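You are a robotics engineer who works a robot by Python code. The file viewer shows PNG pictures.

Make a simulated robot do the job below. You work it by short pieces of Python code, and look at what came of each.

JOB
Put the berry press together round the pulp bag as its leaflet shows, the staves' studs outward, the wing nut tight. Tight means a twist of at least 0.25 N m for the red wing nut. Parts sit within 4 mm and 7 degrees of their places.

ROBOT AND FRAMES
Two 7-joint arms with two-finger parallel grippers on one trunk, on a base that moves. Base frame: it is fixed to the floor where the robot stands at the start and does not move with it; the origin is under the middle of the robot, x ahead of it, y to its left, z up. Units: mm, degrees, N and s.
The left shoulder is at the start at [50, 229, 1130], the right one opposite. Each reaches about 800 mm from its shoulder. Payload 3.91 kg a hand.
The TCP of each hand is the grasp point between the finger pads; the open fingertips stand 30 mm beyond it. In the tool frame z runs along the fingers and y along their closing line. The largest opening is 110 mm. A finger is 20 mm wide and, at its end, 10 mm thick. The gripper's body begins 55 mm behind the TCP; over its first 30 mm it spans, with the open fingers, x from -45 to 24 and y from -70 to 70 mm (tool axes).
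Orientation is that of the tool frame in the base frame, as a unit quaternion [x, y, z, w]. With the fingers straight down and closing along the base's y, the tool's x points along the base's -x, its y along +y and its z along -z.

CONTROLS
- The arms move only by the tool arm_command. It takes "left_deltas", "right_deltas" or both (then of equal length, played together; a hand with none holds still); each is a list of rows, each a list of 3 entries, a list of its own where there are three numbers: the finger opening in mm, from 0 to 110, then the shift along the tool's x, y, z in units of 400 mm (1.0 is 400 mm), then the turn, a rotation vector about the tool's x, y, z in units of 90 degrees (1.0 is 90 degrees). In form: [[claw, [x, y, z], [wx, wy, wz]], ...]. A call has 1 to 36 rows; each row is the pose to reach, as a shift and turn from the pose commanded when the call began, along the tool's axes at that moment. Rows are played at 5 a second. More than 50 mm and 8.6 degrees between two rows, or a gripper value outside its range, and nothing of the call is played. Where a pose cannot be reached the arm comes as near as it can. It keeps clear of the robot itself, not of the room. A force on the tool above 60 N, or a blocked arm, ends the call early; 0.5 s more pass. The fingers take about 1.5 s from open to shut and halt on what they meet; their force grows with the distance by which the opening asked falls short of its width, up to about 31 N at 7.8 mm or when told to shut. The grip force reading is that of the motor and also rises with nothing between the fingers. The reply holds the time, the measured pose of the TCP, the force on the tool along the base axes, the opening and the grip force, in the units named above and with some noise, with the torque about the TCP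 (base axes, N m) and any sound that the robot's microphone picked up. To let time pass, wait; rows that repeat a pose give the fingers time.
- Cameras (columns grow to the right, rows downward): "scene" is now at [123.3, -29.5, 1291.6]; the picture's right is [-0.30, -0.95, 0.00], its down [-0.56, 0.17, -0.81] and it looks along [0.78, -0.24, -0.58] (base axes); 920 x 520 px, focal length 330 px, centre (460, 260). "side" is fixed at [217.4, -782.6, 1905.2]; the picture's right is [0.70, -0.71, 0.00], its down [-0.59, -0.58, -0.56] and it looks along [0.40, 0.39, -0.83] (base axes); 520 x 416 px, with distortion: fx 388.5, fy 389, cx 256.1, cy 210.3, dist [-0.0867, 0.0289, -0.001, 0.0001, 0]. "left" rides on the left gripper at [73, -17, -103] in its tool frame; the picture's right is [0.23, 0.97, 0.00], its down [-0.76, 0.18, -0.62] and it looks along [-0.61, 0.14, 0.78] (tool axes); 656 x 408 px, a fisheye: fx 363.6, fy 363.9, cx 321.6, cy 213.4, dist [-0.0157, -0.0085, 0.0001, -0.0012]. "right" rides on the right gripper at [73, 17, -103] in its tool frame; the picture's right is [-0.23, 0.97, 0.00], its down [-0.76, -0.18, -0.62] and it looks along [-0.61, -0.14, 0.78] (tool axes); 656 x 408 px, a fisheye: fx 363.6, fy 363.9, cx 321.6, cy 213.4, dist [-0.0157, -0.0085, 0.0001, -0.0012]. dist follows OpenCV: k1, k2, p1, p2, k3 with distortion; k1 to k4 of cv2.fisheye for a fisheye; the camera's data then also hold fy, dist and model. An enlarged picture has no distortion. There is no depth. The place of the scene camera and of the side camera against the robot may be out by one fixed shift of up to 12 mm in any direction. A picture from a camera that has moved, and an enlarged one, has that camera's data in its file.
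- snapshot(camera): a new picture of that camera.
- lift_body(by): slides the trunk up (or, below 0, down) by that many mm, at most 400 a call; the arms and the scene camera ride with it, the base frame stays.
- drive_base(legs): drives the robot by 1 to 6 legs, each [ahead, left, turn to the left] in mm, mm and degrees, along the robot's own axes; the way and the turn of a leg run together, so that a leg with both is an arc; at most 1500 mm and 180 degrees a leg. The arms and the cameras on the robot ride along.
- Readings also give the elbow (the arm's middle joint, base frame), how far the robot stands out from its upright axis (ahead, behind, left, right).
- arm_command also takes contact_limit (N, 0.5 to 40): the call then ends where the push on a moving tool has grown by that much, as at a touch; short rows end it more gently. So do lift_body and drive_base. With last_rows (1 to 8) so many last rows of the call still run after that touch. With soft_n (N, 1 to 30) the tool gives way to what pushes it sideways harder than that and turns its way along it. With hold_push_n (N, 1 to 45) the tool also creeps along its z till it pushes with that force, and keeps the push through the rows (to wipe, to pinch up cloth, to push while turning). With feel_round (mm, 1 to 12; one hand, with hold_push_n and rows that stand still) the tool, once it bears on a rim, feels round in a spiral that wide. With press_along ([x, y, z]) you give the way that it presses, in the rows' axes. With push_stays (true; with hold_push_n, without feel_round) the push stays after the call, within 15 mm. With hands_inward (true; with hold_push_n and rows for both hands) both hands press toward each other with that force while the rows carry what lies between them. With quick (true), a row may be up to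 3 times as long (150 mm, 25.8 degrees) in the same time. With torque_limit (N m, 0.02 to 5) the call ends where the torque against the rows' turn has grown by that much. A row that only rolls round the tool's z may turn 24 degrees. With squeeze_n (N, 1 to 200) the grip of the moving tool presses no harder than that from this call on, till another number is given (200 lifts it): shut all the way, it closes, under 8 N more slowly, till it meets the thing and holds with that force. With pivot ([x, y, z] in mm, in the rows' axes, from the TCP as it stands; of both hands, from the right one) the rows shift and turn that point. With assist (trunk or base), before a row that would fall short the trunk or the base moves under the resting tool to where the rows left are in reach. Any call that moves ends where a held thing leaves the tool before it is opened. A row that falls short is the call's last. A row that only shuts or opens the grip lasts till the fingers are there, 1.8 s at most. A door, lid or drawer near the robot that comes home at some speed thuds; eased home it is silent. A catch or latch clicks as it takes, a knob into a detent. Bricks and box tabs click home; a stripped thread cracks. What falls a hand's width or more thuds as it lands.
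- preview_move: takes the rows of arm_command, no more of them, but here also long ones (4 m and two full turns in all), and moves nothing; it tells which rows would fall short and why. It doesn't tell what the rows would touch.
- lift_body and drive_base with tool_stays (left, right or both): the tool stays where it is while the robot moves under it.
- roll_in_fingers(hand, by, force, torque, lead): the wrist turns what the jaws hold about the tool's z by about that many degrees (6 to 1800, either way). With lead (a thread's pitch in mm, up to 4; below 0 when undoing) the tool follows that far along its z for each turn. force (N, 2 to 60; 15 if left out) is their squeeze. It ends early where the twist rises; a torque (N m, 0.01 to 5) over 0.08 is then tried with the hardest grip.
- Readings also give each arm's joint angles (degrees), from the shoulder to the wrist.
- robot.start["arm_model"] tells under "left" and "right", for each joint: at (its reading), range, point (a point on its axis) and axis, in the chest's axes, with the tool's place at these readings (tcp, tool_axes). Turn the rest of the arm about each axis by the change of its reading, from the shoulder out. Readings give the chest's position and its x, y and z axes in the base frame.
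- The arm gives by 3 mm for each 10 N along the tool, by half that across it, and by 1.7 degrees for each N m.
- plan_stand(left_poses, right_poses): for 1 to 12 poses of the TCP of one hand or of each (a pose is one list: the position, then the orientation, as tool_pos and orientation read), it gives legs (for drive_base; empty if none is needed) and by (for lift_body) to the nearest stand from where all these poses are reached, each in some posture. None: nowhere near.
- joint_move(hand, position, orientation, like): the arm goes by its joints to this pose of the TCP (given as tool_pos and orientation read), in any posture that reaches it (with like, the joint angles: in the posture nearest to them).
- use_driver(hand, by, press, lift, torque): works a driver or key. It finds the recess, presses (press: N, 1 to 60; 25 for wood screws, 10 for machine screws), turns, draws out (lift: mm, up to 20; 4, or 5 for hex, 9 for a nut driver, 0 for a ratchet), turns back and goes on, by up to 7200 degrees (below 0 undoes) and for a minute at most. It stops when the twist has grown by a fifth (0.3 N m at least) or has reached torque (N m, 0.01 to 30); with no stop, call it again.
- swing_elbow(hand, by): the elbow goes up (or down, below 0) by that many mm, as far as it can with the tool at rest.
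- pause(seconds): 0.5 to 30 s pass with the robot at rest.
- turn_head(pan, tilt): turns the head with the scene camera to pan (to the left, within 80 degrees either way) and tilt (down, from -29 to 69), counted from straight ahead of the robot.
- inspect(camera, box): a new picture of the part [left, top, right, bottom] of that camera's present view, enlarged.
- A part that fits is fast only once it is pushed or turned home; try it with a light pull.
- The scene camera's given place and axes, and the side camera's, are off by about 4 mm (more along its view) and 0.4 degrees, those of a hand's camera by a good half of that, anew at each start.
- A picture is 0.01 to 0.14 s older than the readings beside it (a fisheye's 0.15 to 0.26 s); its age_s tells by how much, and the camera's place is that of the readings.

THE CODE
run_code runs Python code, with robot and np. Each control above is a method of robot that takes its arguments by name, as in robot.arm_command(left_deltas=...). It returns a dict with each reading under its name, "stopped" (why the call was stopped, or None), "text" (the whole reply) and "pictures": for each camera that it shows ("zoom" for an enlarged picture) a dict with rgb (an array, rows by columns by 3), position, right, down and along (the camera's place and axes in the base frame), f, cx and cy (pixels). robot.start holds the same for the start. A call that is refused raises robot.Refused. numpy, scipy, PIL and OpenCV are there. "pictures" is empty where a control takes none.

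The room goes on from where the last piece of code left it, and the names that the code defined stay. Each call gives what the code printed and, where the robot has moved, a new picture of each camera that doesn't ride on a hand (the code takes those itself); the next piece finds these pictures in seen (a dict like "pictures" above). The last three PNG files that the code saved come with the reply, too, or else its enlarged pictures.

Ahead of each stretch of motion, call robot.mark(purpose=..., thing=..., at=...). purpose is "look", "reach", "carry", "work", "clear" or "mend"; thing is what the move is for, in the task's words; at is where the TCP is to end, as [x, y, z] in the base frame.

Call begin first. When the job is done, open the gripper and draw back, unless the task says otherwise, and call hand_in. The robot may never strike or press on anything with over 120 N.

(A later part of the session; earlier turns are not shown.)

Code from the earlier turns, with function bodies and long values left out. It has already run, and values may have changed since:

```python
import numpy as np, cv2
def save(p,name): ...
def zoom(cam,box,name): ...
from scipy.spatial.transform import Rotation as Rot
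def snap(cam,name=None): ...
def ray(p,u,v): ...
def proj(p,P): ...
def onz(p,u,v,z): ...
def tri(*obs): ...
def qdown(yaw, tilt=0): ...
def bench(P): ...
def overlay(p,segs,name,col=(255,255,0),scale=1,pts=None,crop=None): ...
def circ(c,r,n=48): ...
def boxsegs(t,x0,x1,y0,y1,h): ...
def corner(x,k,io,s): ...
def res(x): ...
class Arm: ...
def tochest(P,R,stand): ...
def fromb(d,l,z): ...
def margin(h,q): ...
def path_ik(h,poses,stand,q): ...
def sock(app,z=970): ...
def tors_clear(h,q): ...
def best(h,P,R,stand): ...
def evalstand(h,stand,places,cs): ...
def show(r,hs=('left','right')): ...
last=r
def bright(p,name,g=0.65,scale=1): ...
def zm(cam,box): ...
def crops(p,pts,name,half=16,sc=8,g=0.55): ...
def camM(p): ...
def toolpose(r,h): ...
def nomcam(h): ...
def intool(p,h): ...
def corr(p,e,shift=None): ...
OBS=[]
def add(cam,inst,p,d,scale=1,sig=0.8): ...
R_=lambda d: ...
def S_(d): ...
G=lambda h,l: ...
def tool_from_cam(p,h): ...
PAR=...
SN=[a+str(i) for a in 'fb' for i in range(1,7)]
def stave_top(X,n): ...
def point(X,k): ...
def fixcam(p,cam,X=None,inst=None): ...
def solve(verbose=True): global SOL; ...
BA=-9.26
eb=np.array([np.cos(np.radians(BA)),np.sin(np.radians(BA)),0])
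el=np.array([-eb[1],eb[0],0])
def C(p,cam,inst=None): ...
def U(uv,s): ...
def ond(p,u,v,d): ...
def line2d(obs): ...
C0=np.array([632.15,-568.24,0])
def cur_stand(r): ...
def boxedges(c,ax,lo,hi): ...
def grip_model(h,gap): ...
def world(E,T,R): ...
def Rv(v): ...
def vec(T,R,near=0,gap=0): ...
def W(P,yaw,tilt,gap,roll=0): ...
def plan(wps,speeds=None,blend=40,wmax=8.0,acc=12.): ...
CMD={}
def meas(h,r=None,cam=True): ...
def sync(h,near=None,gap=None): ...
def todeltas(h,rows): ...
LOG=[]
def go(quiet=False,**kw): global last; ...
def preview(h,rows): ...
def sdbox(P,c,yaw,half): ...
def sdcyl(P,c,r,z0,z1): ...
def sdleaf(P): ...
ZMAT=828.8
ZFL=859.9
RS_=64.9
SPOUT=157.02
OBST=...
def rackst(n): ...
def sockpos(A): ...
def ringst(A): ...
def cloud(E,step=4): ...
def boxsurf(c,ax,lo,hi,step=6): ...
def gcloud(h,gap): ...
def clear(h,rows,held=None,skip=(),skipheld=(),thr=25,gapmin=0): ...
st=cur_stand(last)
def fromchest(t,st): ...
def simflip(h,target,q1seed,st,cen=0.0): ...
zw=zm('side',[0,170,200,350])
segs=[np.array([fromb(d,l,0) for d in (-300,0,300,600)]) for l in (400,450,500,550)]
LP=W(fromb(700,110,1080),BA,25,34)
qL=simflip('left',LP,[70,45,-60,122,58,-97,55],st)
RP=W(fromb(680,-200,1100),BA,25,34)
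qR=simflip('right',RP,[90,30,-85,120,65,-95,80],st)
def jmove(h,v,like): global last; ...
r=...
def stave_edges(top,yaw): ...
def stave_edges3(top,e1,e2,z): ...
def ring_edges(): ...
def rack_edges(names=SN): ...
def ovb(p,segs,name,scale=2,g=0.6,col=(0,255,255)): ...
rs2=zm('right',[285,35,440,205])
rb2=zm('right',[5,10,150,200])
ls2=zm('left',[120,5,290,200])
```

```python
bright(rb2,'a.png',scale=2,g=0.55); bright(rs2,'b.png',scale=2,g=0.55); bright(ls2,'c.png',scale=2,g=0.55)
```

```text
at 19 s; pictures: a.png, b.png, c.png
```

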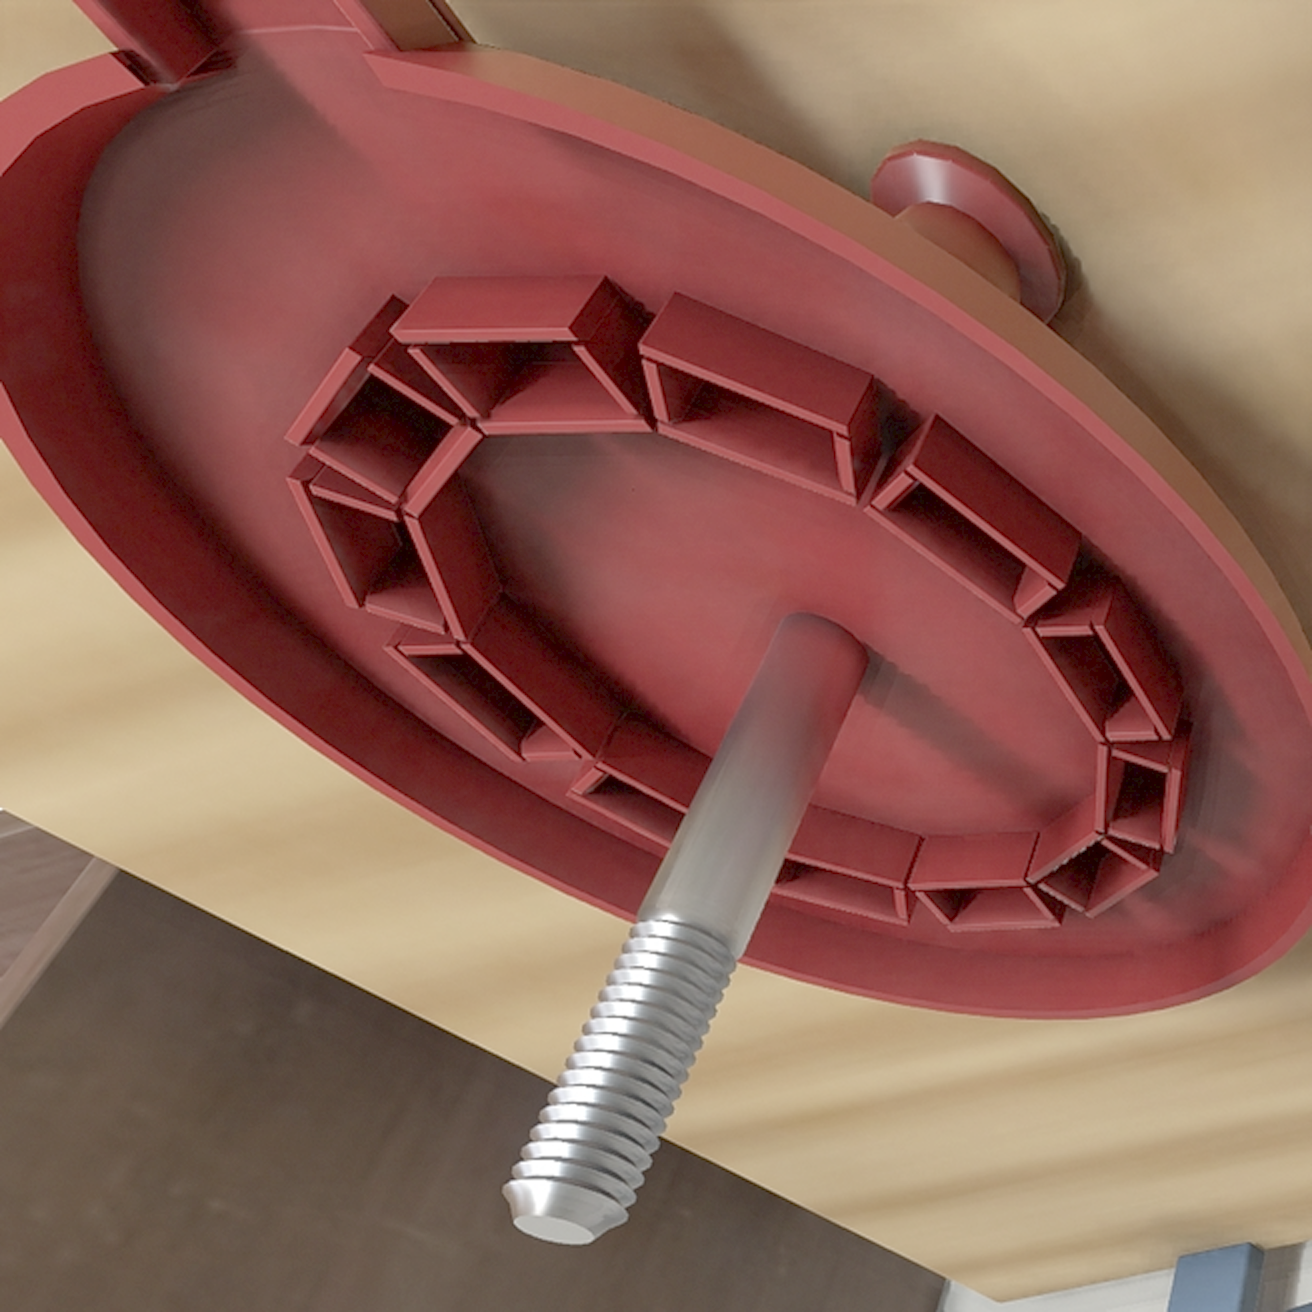

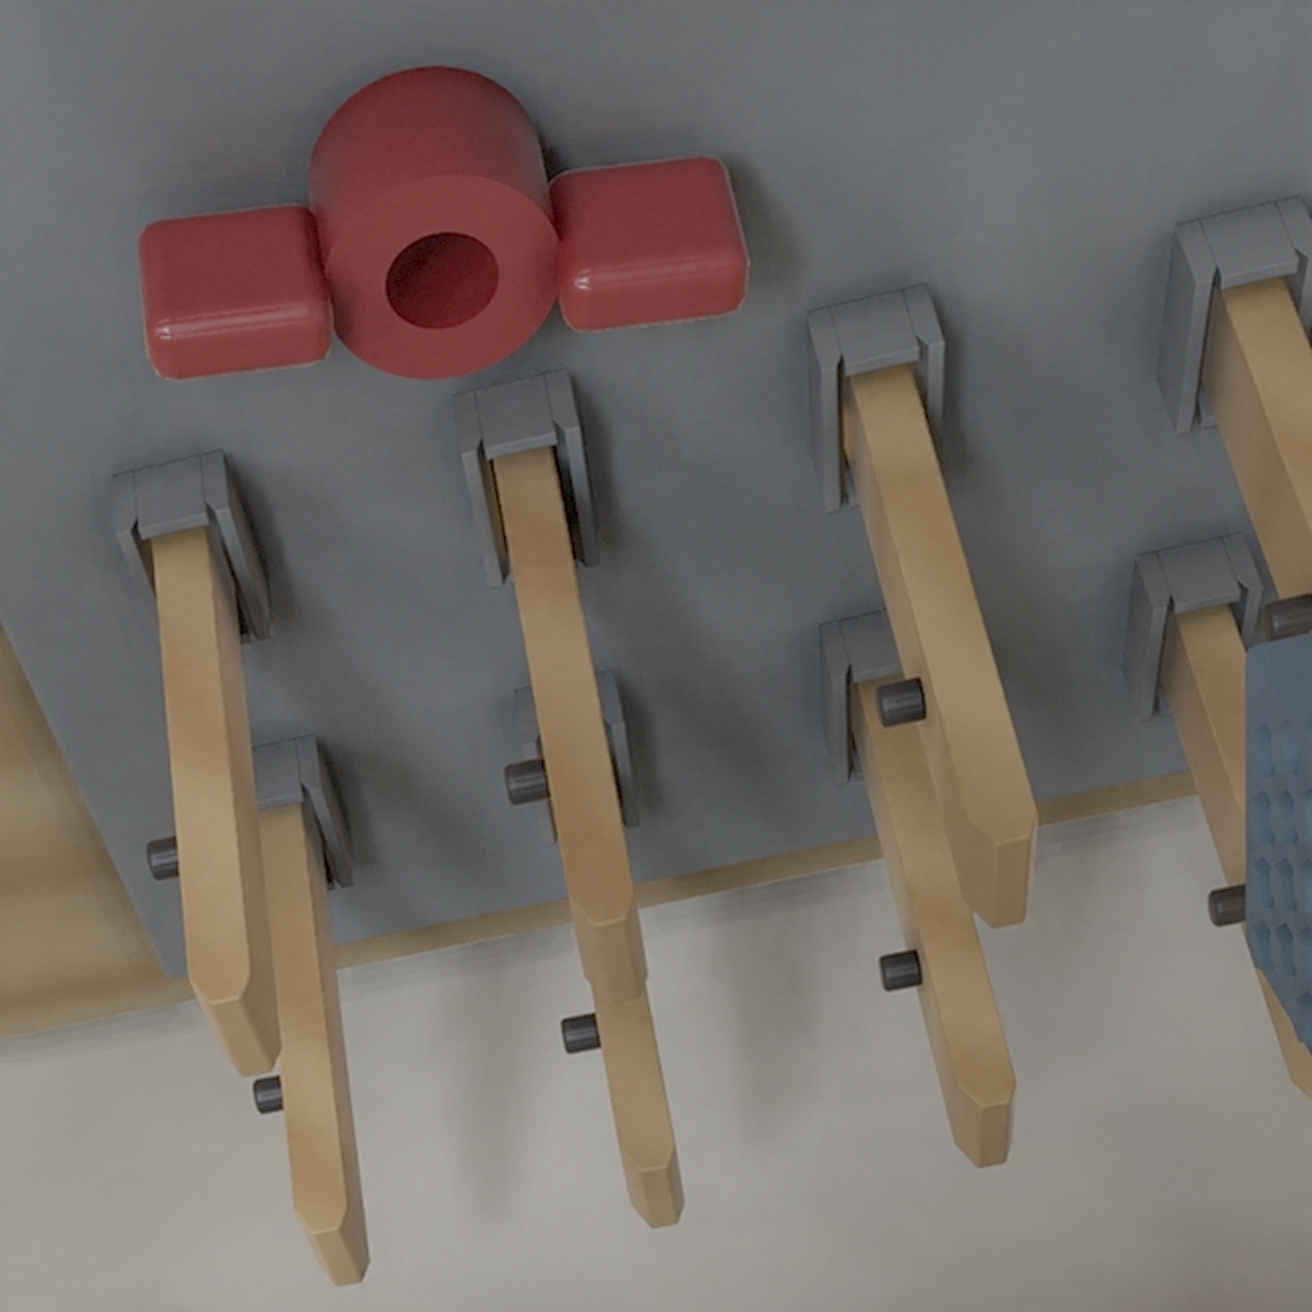

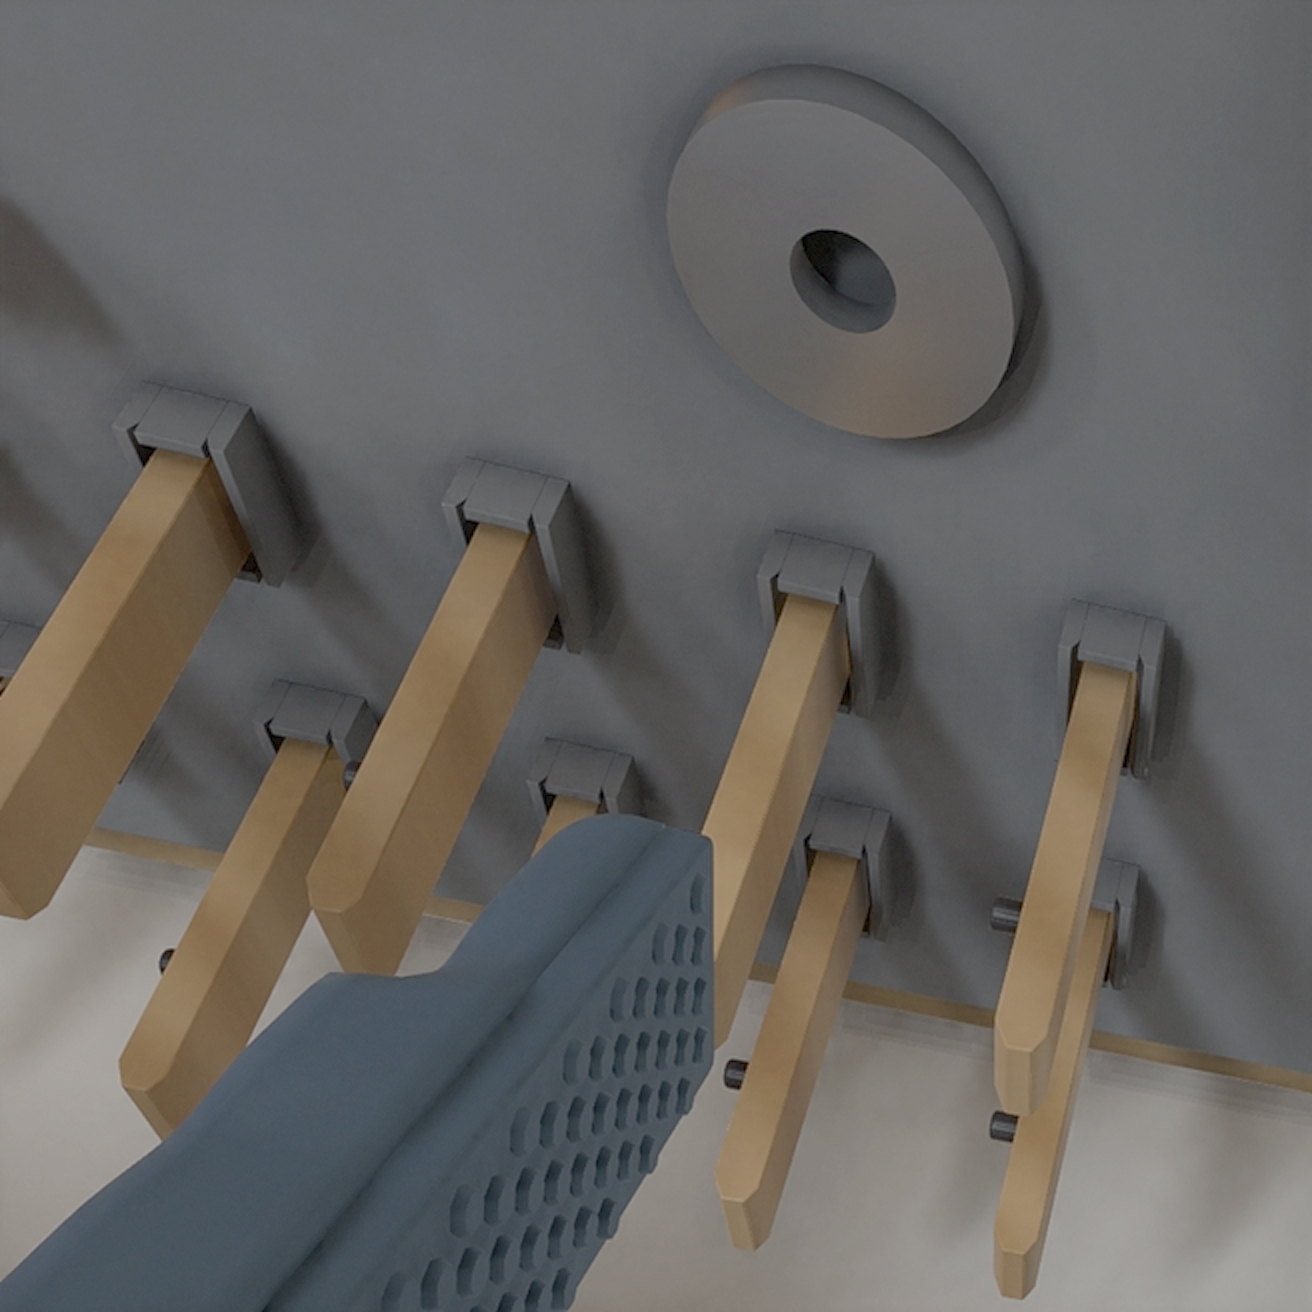

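```python
add('right','r2',rb2,R_({(0,'o',1):(390,329),(0,'o',-1):(571,329),(11,'o',1):(641,343),(11,'o',-1):(849,429),(10,'o',1):(911,463),(10,'o',-1):(1066,587),(9,'o',1):(1105,625),(9,'o',-1):(1172,737),(8,'o',1):(1181,768),(8,'o',-1):(1173,851),(7,'o',1):(1158,872),(7,'o',-1):(1092,916),(6,'o',1):(1062,925),(6,'o',-1):(951,930),(5,'o',1):(909,924),(1,'o',-1):(349,347),(1,'o',1):(286,439),(2,'o',-1):(288,478),(2,'o',1):(349,605),(3,'o',-1):(385,647),(3,'o',1):(520,761),(4,'o',-1):(568,794)}),2,1.3)
add('right','r2',rb2,{'rod':(554,1230)},2,0.8)
add('right','r2',rs2,S_({'f6':((224,1000),(258,1074)),'f5':((608,921),(622,1000)),'f4':((1011,841),(1007,925)),'b6':((325,1231),(348,1284)),'b5':((652,1169),(664,1226)),'b4':((994,1105),(992,1165))}),2,0.8)
add('right','r2',rs2,{'nut':(442,280)},2,0.6)
add('left','l2',ls2,S_({'f1':((1019,1048),(1016,1115)),'b1':((1015,1252),(1013,1298)),'b2':((735,1201),(746,1248)),'f3':((328,908),),'b4':((138,1089),)}),2,0.8)
add('left','l2',ls2,{'washer':(843,281)},2,0.6)
def solve(verbose=True):
    global SOL
    for o in OBS:
        if o[1] and 'i'+o[1] not in PAR: PAR['i'+o[1]]=(np.zeros(6),[.5,.5,.5,.06,.06,.06])
    keys=list(PAR); idx=np.cumsum([0]+[len(PAR[k][0]) for k in keys])
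    x0=np.concatenate([PAR[k][0] for k in keys]); sg=np.concatenate([PAR[k][1] for k in keys]).astype(float)
    groups={}
    for o in OBS: groups.setdefault(id(o[2]),[]).append(o)
    def un(x): return {k:x[idx[i]:idx[i+1]] for i,k in enumerate(keys)}
    def f(x):
        X=un(x); out=[]
        for g in groups.values():
            c=fixcam(g[0][2],g[0][0],X,g[0][1]); uv=proj(c,[point(X,o[3]) for o in g])
            out.append(((uv-np.array([o[4] for o in g]))/np.array([o[5] for o in g])[:,None]).ravel())
        return np.concatenate(out+[(x-x0)/sg])
    x=np.concatenate([SOL[k] if k in SOL else PAR[k][0] for k in keys])
    for it in range(3):
        r0=f(x); J=np.array([(f(x+1e-3*e)-r0)/1e-3 for e in np.eye(len(x))]).T
        w=np.ones(len(r0))
        for j in range(4):
            dx=np.linalg.lstsq(J*w[:,None],-r0*w,rcond=None)[0]; rr=r0+J@dx; w=np.minimum(1,2/np.maximum(np.abs(rr),1e-9))**.5
        x=x+dx
    SOL=un(x); sd=un(np.sqrt(np.diag(np.linalg.inv(J.T@J)))); rr=f(x)
    if verbose:
        i=0
        for g in groups.values():
            e=rr[i:i+2*len(g)]; i+=2*len(g); print(g[0][0],g[0][1],len(g),round(float(np.sqrt((e**2).mean())),2),end=' | ')
        print()
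        for k in keys:
            if not k.startswith('st'): print(k,SOL[k],'+-',sd[k] if not k.startswith('i') else '')
for k in PAR:
    if k.startswith('i'): PAR[k]=(np.zeros(6),[.5,.5,.5,.06,.06,.06])
solve()
for n in SN: print(n,stave_top(SOL,n)[0],SOL['st'+n])
```

```text
side d0 44 1.34 | side d0 2 0.4 | scene s0 23 1.11 | right r1 44 0.84 | scene s1 45 0.78 | left l1 17 0.65 | scene s1 25 0.75 | right r1 15 0.6 | scene s0 25 0.87 | left None 4 0.19 | right None 4 0.2 | left None 3 0.94 | right None 3 0.62 | scene s0 4 0.08 | scene s0 4 0.16 | right r2 23 0.52 | right r2 13 0.49 | left l2 9 0.6 | 
scene [ 0.37  0.98 -0.22  0.32 -0.1  -0.11] +- [2.75 2.97 3.47 0.06 0.07 0.06]
side [ 1.01  4.16  0.45 -0.21  0.06 -0.29] +- [3.45 3.24 3.54 0.12 0.12 0.1 ]
left [-0.59 -0.58  1.13  0.37 -0.15  0.02] +- [0.17 0.42 0.7  0.08 0.08 0.06]
right [ 1.24 -0.66 -1.34  0.05 -0.08 -0.05] +- [0.16 0.41 0.7  0.06 0.06 0.05]
shift [ 1.31 -0.55 -4.22] +- [3.14 2.83 3.33]
ring [ 631.52 -567.59  879.22  157.04   73.2    56.96   14.69] +- [0.64 0.51 0.88 0.07 0.1  0.09 0.04]
rodz [1020.74] +- [0.82]
washer [ 795.54 -121.57  841.13] +- [0.78 0.41 0.93]
nut [ 784.2  -319.63  855.54] +- [0.81 0.43 0.98]
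rack [884.58  58.31 940.93  -9.14  60.02  75.15  21.27] +- [0.86 0.56 0.83 0.11 0.13 0.39 0.12]
scr [ 23.36  45.91  25.21 -65.44] +- [0.37 0.21 0.12 0.7 ]
tip [ 9.56 56.04 29.28] +- [0.16 0.27 0.6 ]
id0 [ 0.01  0.03  0.   -0.    0.   -0.01] +- 
is0 [ 0.18  0.17  0.39  0.01  0.   -0.01] +- 
ir1 [ 0.51  0.57 -0.34 -0.04  0.04 -0.04] +- 
is1 [-0.17 -0.16 -0.39 -0.   -0.    0.  ] +- 
il1 [-0.27 -0.16 -0.09 -0.01 -0.05 -0.  ] +- 
ir0 [ 0.09  0.09 -0.08  0.    0.    0.  ] +- 
il0 [ 0.12 -0.02  0.37 -0.   -0.    0.  ] +- 
ir2 [-0.6  -0.29  0.3   0.02 -0.09 -0.  ] +- 
il2 [ 0.46 -0.5  -0.17  0.05  0.01  0.01] +- 
f1 [882.71 -84.8  940.93] [0.27 0.04]
f2 [ 873.18 -143.93  940.93] [0.26 0.16]
f3 [ 863.31 -203.26  940.93] [-0.07  0.04]
f4 [ 853.8  -262.57  940.93] [-0.03 -0.02]
f5 [ 844.07 -321.71  940.93] [-0.24  0.07]
f6 [ 834.58 -380.94  940.93] [-0.19  0.1 ]
b1 [956.85 -96.83 940.93] [ 0.23 -0.06]
b2 [ 947.2  -156.2   940.93] [ 0.13 -0.2 ]
b3 [ 937.5  -215.13  940.93] [-0.08  0.1 ]
b4 [ 927.88 -274.52  940.93] [-0.14 -0.04]
b5 [ 918.43 -333.86  940.93] [-0.05 -0.11]
b6 [ 908.84 -393.07  940.93] [-0.1  -0.07]
at 19 s; pictures: none, as the robot has not moved
```

```python
def update_geo():
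    global C0,ZFL,ZMAT,RS_,SPOUT,RY
    C0=np.r_[SOL['ring'][:2],0]; ZFL=SOL['ring'][2]-17.3; ZMAT=SOL['rack'][2]-110; RS_=(SOL['ring'][4]+SOL['ring'][5])/2; SPOUT=SOL['ring'][3]; RY=SOL['rack'][3]
    for n in SN:
        if n in OBST: OBST[n]=rackst(n)
update_geo(); print(C0,ZFL,ZMAT,RS_,SPOUT)
def Aof(a): return SPOUT+90+30*np.round((a-SPOUT-90)/30)
def gripspec(n): return (25,12,15,1.0) if n[0]=='f' else (52,14,14,0.0)
def stave_tcp(top,yaw,spec,gap):
    tilt,c,e,t0=spec; v=W([0,0,0],yaw,tilt,gap); a=np.radians(yaw)
    v[:3]=top+np.array([t0*np.cos(a),t0*np.sin(a),-c])-(30-e)*Rv(v)[:,2]; return v
def off(v,back=0,up=0,gap=None,d=(0,0,0)):
    w=np.array(v,float).copy(); w[:3]+=-back*Rv(v)[:,2]+np.array([0,0,up])+np.array(d)
    if gap is not None: w[6]=gap
    return w
def heldcloud(spec):
    v=stave_tcp(np.zeros(3),0,spec,0); P=np.vstack([boxsurf([0,0,0],np.eye(3),[-11,-5,-110],[11,5,0],3),[[0,-12,-38]]]); return (P-v[:3])@Rv(v)
def carry_wps(n,A,spec,hov=6,zc=None,gap=0):
    g=stave_tcp(stave_top(SOL,n)[0],RY,spec,gap); p=stave_tcp(sockpos(A),A,spec,gap)
    w1=off(g,up=18); w2=off(w1,back=95 if n[0]=='f' else 150)
    a=np.radians(A-90); out=np.array([np.cos(a),np.sin(a),0])
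    w4=off(p,up=45); w5=off(p,up=hov+17.3)
    return g,p,w1,w2,w4,w5
n='f3'; A=Aof(157); spec=gripspec(n)
g,p,w1,w2,w4,w5=carry_wps(n,A,spec)
g_open=off(g,gap=34); pre=off(g_open,back=55)
rows0=plan([CMD['right'],off(g_open,back=110,gap=40),pre],[45,30],blend=60)
rows1=plan([pre,g_open],[15])
print(len(rows0),len(rows1),clear('right',np.vstack([rows0,rows1])))
w3=off(p,up=110,d=el*70-eb*25); w3[3]=A-25
rows2=plan([g,w1,w2,w3,w4,w5],[10,30,45,35,15],blend=[6,50,70,15])
print(len(rows2),clear('right',rows2,heldcloud(spec),skip=[n],gapmin=9))
print(preview('right',np.vstack([rows0[::2],rows1[-1:],rows2[::2],[p]])))
for v in rows2[::3]: print(bench(v[:3]).round(),v[3:5].round())
```

```text
[ 631.52 -567.59    0.  ] 861.9198121851531 830.9317072195123 65.08176689411634 157.0385915217591
10 5 {'shelf': (19.9, 14.0), 'f3': (12.0, 14.0), 'f2': (23.1, 14.0), 'f4': (23.1, 14.0)}
28 {'shelf': (12.3, 2.0), 'held:mat': (7.2, 0.0), 'held:tray': (6.2, 27.0)}
every row is in reach
[879. -62. 950.] [-9. 25.]
[ 858.  -62. 1007.] [-9. 25.]
[ 822.  -97. 1052.] [10. 25.]
[ 801. -141. 1058.] [33. 25.]
[ 779. -185. 1064.] [57. 25.]
[ 758. -230. 1070.] [80. 25.]
[ 736. -274. 1076.] [104.  25.]
[ 719. -320. 1075.] [127.  25.]
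[ 728. -378. 1036.] [150.  25.]
[ 735. -397.  997.] [157.  25.]
at 19 s; pictures: scene, side
```

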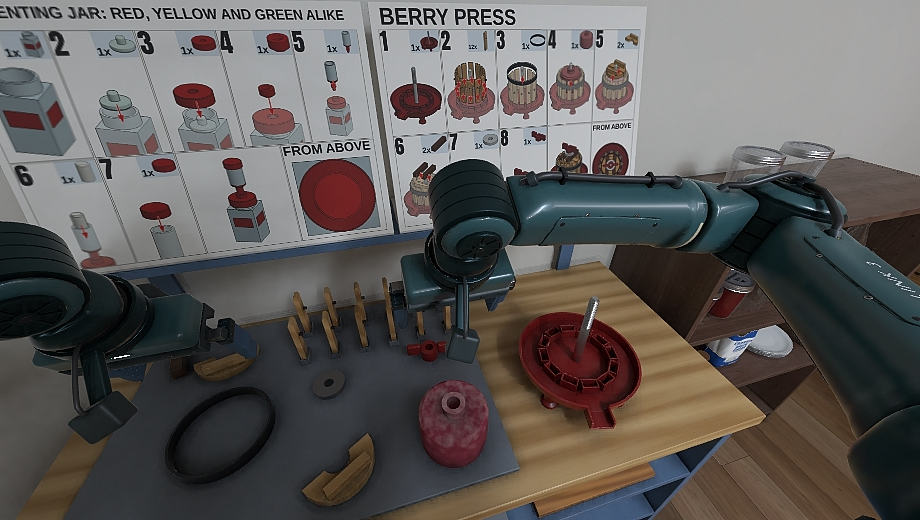

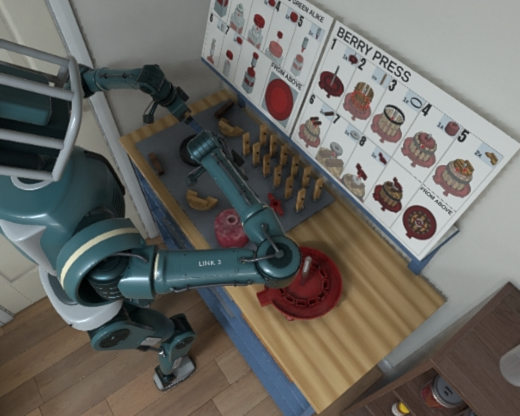

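```python
robot.mark(purpose='reach',thing='stave',at=g[:3].tolist())
r=go(right=rows0)
rs3=zm('right',[235,20,400,200]); ovb(C(rs3,'right'),rack_edges(),'a.png')
snap('left','b.png')
```

```text
t=21.1 n=10 right pose [ 834.3  -198.    992.5    -9.42   25.03   -0.09] err [-0.79  0.72  0.13 -0.28  0.03 -0.09] F [0.2, -0.3, 0.3] M [0.03, -0.02, 0.01] gap 33.5 0.1 q [80.6, 2.7, -88.2, 62.5, 58.5, -75.4, 65.2]
  >> ["right joints allow a turn about the tool's z of: [140.0, -240.0]"]
at 21 s; pictures: scene, side, a.png, b.png
```

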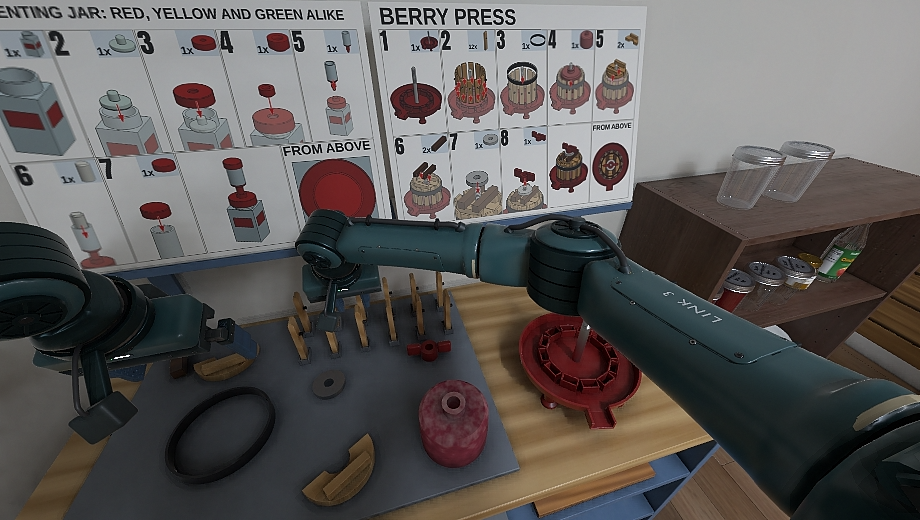

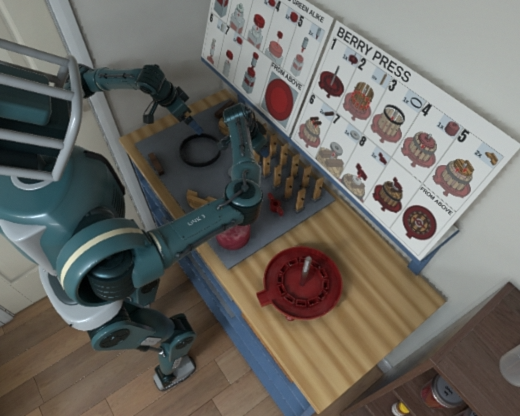

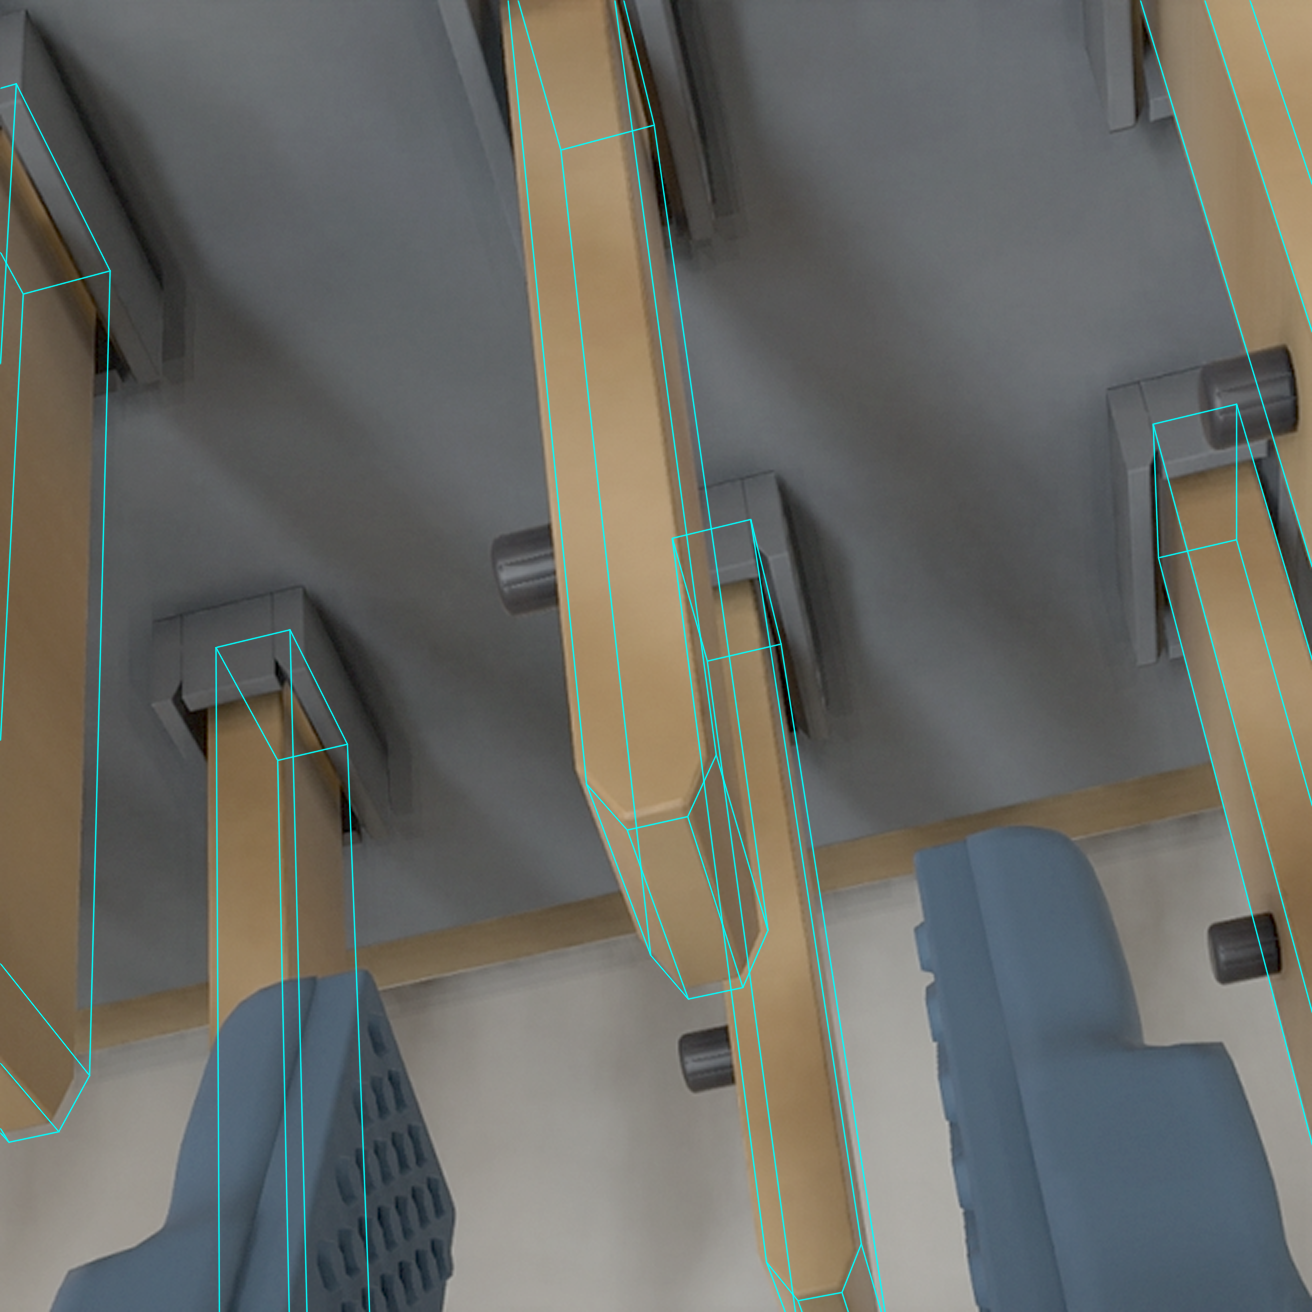

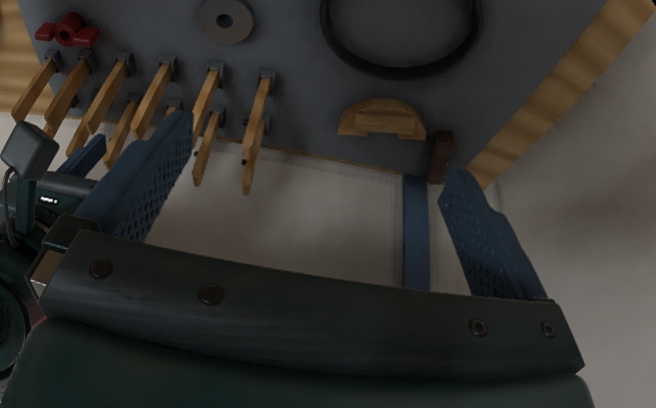

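```python
add('right','r3',rs3,S_({'f3':((655,816),(708,988)),'b3':((812,1289),)}),2,1.0)
r=go(right=plan([CMD['right'],g_open],[18]))
ra=r
r=go(right=[off(g,gap=0)])
rg1=zm('right',[235,60,400,260]); ovb(C(rg1,'right'),rack_edges(),'a.png')
```

```text
t=22.5 n=5 right pose [ 859.   -202.9   942.1    -9.42   25.03   -0.09] err [ 0.97 -0.49 -0.43 -0.28  0.03 -0.09] F [0.7, -0.3, 1.3] M [0.01, 0.01, -0.01] gap 33.5 0.1 q [75.9, -2.5, -88.7, 48.5, 56.8, -67.9, 59.0]
  >> ["right joints allow a turn about the tool's z of: [120.0, -230.0]"]
t=23.2 n=1 right pose [ 858.7  -203.    942.     -9.33   25.02   -0.19] err [ 0.67 -0.59 -0.53 -0.18  0.02 -0.19] F [-0.2, -0.9, 0.3] M [-0.04, 0.0, -0.01] gap 9.0 31.5 q [75.9, -2.4, -88.6, 48.6, 56.7, -67.9, 59.1]
  >> ["right joints allow a turn about the tool's z of: [120.0, -230.0]"]
at 23 s; pictures: scene, side, a.png
```

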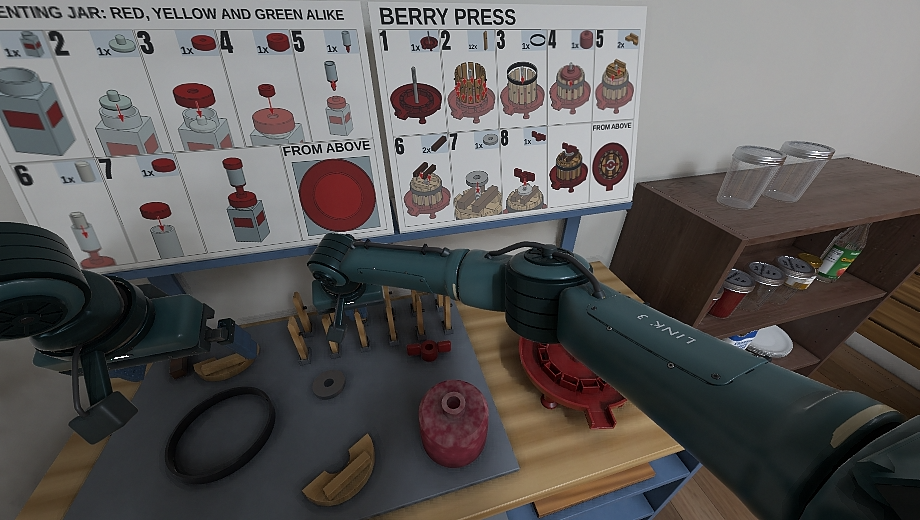

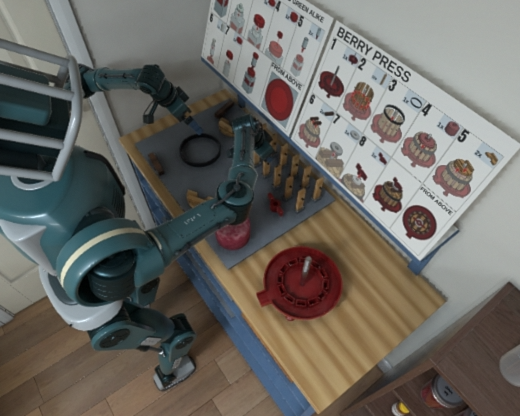

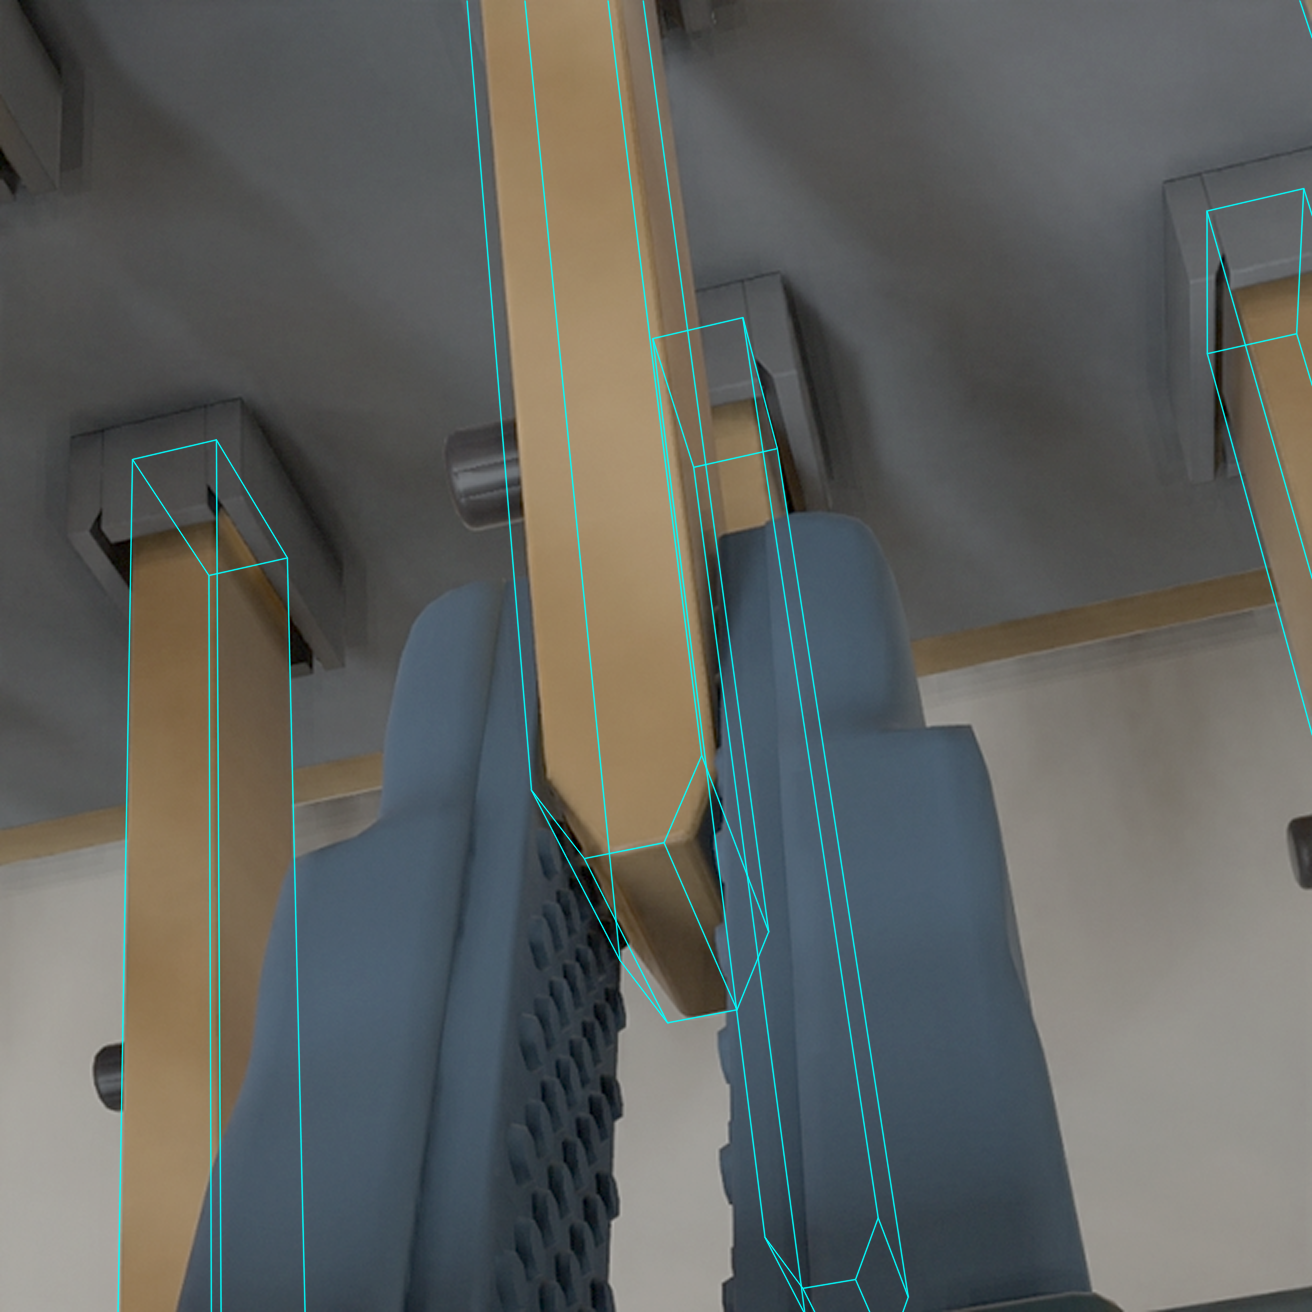

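```python
def inhand(h,n,rs):
    top=stave_top(SOL,n)[0]; ps=[];zs=[]
    for r in rs:
        T,R=toolpose(r,h); ps.append(R.T@(top-T)); zs.append(R.T@np.array([0,0,1.]))
    p=np.mean(ps,0); z=np.mean(zs,0); p[1]=0; z[1]=0; z/=np.linalg.norm(z)
    return p,z
def place_vec(ih,A,gap=0):
    p,z=ih; tilt=np.degrees(np.arctan2(-z[0],-z[2])); v=W([0,0,0],A,tilt,gap); v[:3]=sockpos(A)-Rv(v)@p; return v
def held_state(h,ih,A,r=None):
    T,R=toolpose(r or last,h); top=T+R@ih[0]; z=R@ih[1]; bot=top-110*z; a=np.radians(A); e1=np.array([np.cos(a),np.sin(a),0]); eo=np.array([np.sin(a),-np.cos(a),0])
    d=bot-(sockpos(A)-[0,0,110]); return np.array([d@e1,d@eo,d[2]]),(top,np.cross(R[:,1],z),R[:,1],z)
ih=inhand('right',n,[ra,r]); print(ih)
p=place_vec(ih,A); print(p)
w1=off(g,up=19); w2=off(w1,back=95); w3=off(p,up=110,d=el*70-eb*25); w3[3]=A-25
rows2=plan([CMD['right'],w1,w2,w3,off(p,up=48),off(p,up=23)],[8,30,45,35,12],blend=[6,50,70,15])
print(clear('right',rows2,heldcloud(spec),skip=[n],gapmin=9), clear('right',rows2[12:],heldcloud(spec),skip=[n],gapmin=9,thr=40))
robot.mark(purpose='carry',thing='stave',at=p[:3].tolist())
r=go(right=rows2); OBST.pop(n)
d,fr=held_state('right',ih,A); print('bottom rel socket (tang,out,z)',d)
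def zoom_at(cam,P,w,hh=None):
    p=snap(cam); u,v=proj(C(p,cam),P)[0]; H,Wd=p['rgb'].shape[:2]; hh=hh or w*H/Wd
    l=np.clip(u-w/2,0,Wd-w); t=np.clip(v-hh/2,0,H-hh); return zm(cam,[l,t,l+w,t+hh])
sp=sockpos(A)-[0,0,90]
z1=zoom_at('scene',sp,110); ovb(C(z1,'scene'),ring_edges()+stave_edges3(*fr),'a.png',scale=1.5)
z2=zoom_at('side',sp,70); ovb(C(z2,'side'),ring_edges()+stave_edges3(*fr),'b.png',scale=2)
z3=zm('right',[240,0,380,140]); ovb(C(z3,'right'),ring_edges()+stave_edges3(*fr),'c.png',scale=1.5)
```

```text
(array([-3.56,  0.  ,  2.9 ]), array([-0.42,  0.  , -0.91]))
[ 661.   -509.4   973.04  157.04   25.02    0.      0.  ]
{'shelf': (11.9, 2.5), 'held:mat': (6.3, 0.0), 'held:tray': (5.4, 28.0)} {'shelf': (20.3, 14.5), 'held:tray': (5.4, 16.0), 'rod': (34.8, 16.0)}
t=29.4 n=29 right pose [ 662.4  -510.    996.3   157.08   25.09   -0.02] err [ 1.4  -0.6   0.26  0.04  0.07 -0.02] F [-0.3, -0.3, -0.1] M [0.03, -0.02, -0.01] gap 9.0 30.7 q [78.1, 46.4, -82.6, 72.3, 99.3, -105.2, -137.3]
  >> ["right joints allow a turn about the tool's z of: [310.0, -30.0]"]
bottom rel socket (tang,out,z) [-1.39 -0.05 23.27]
at 29 s; pictures: scene, side, a.png, b.png, c.png
```

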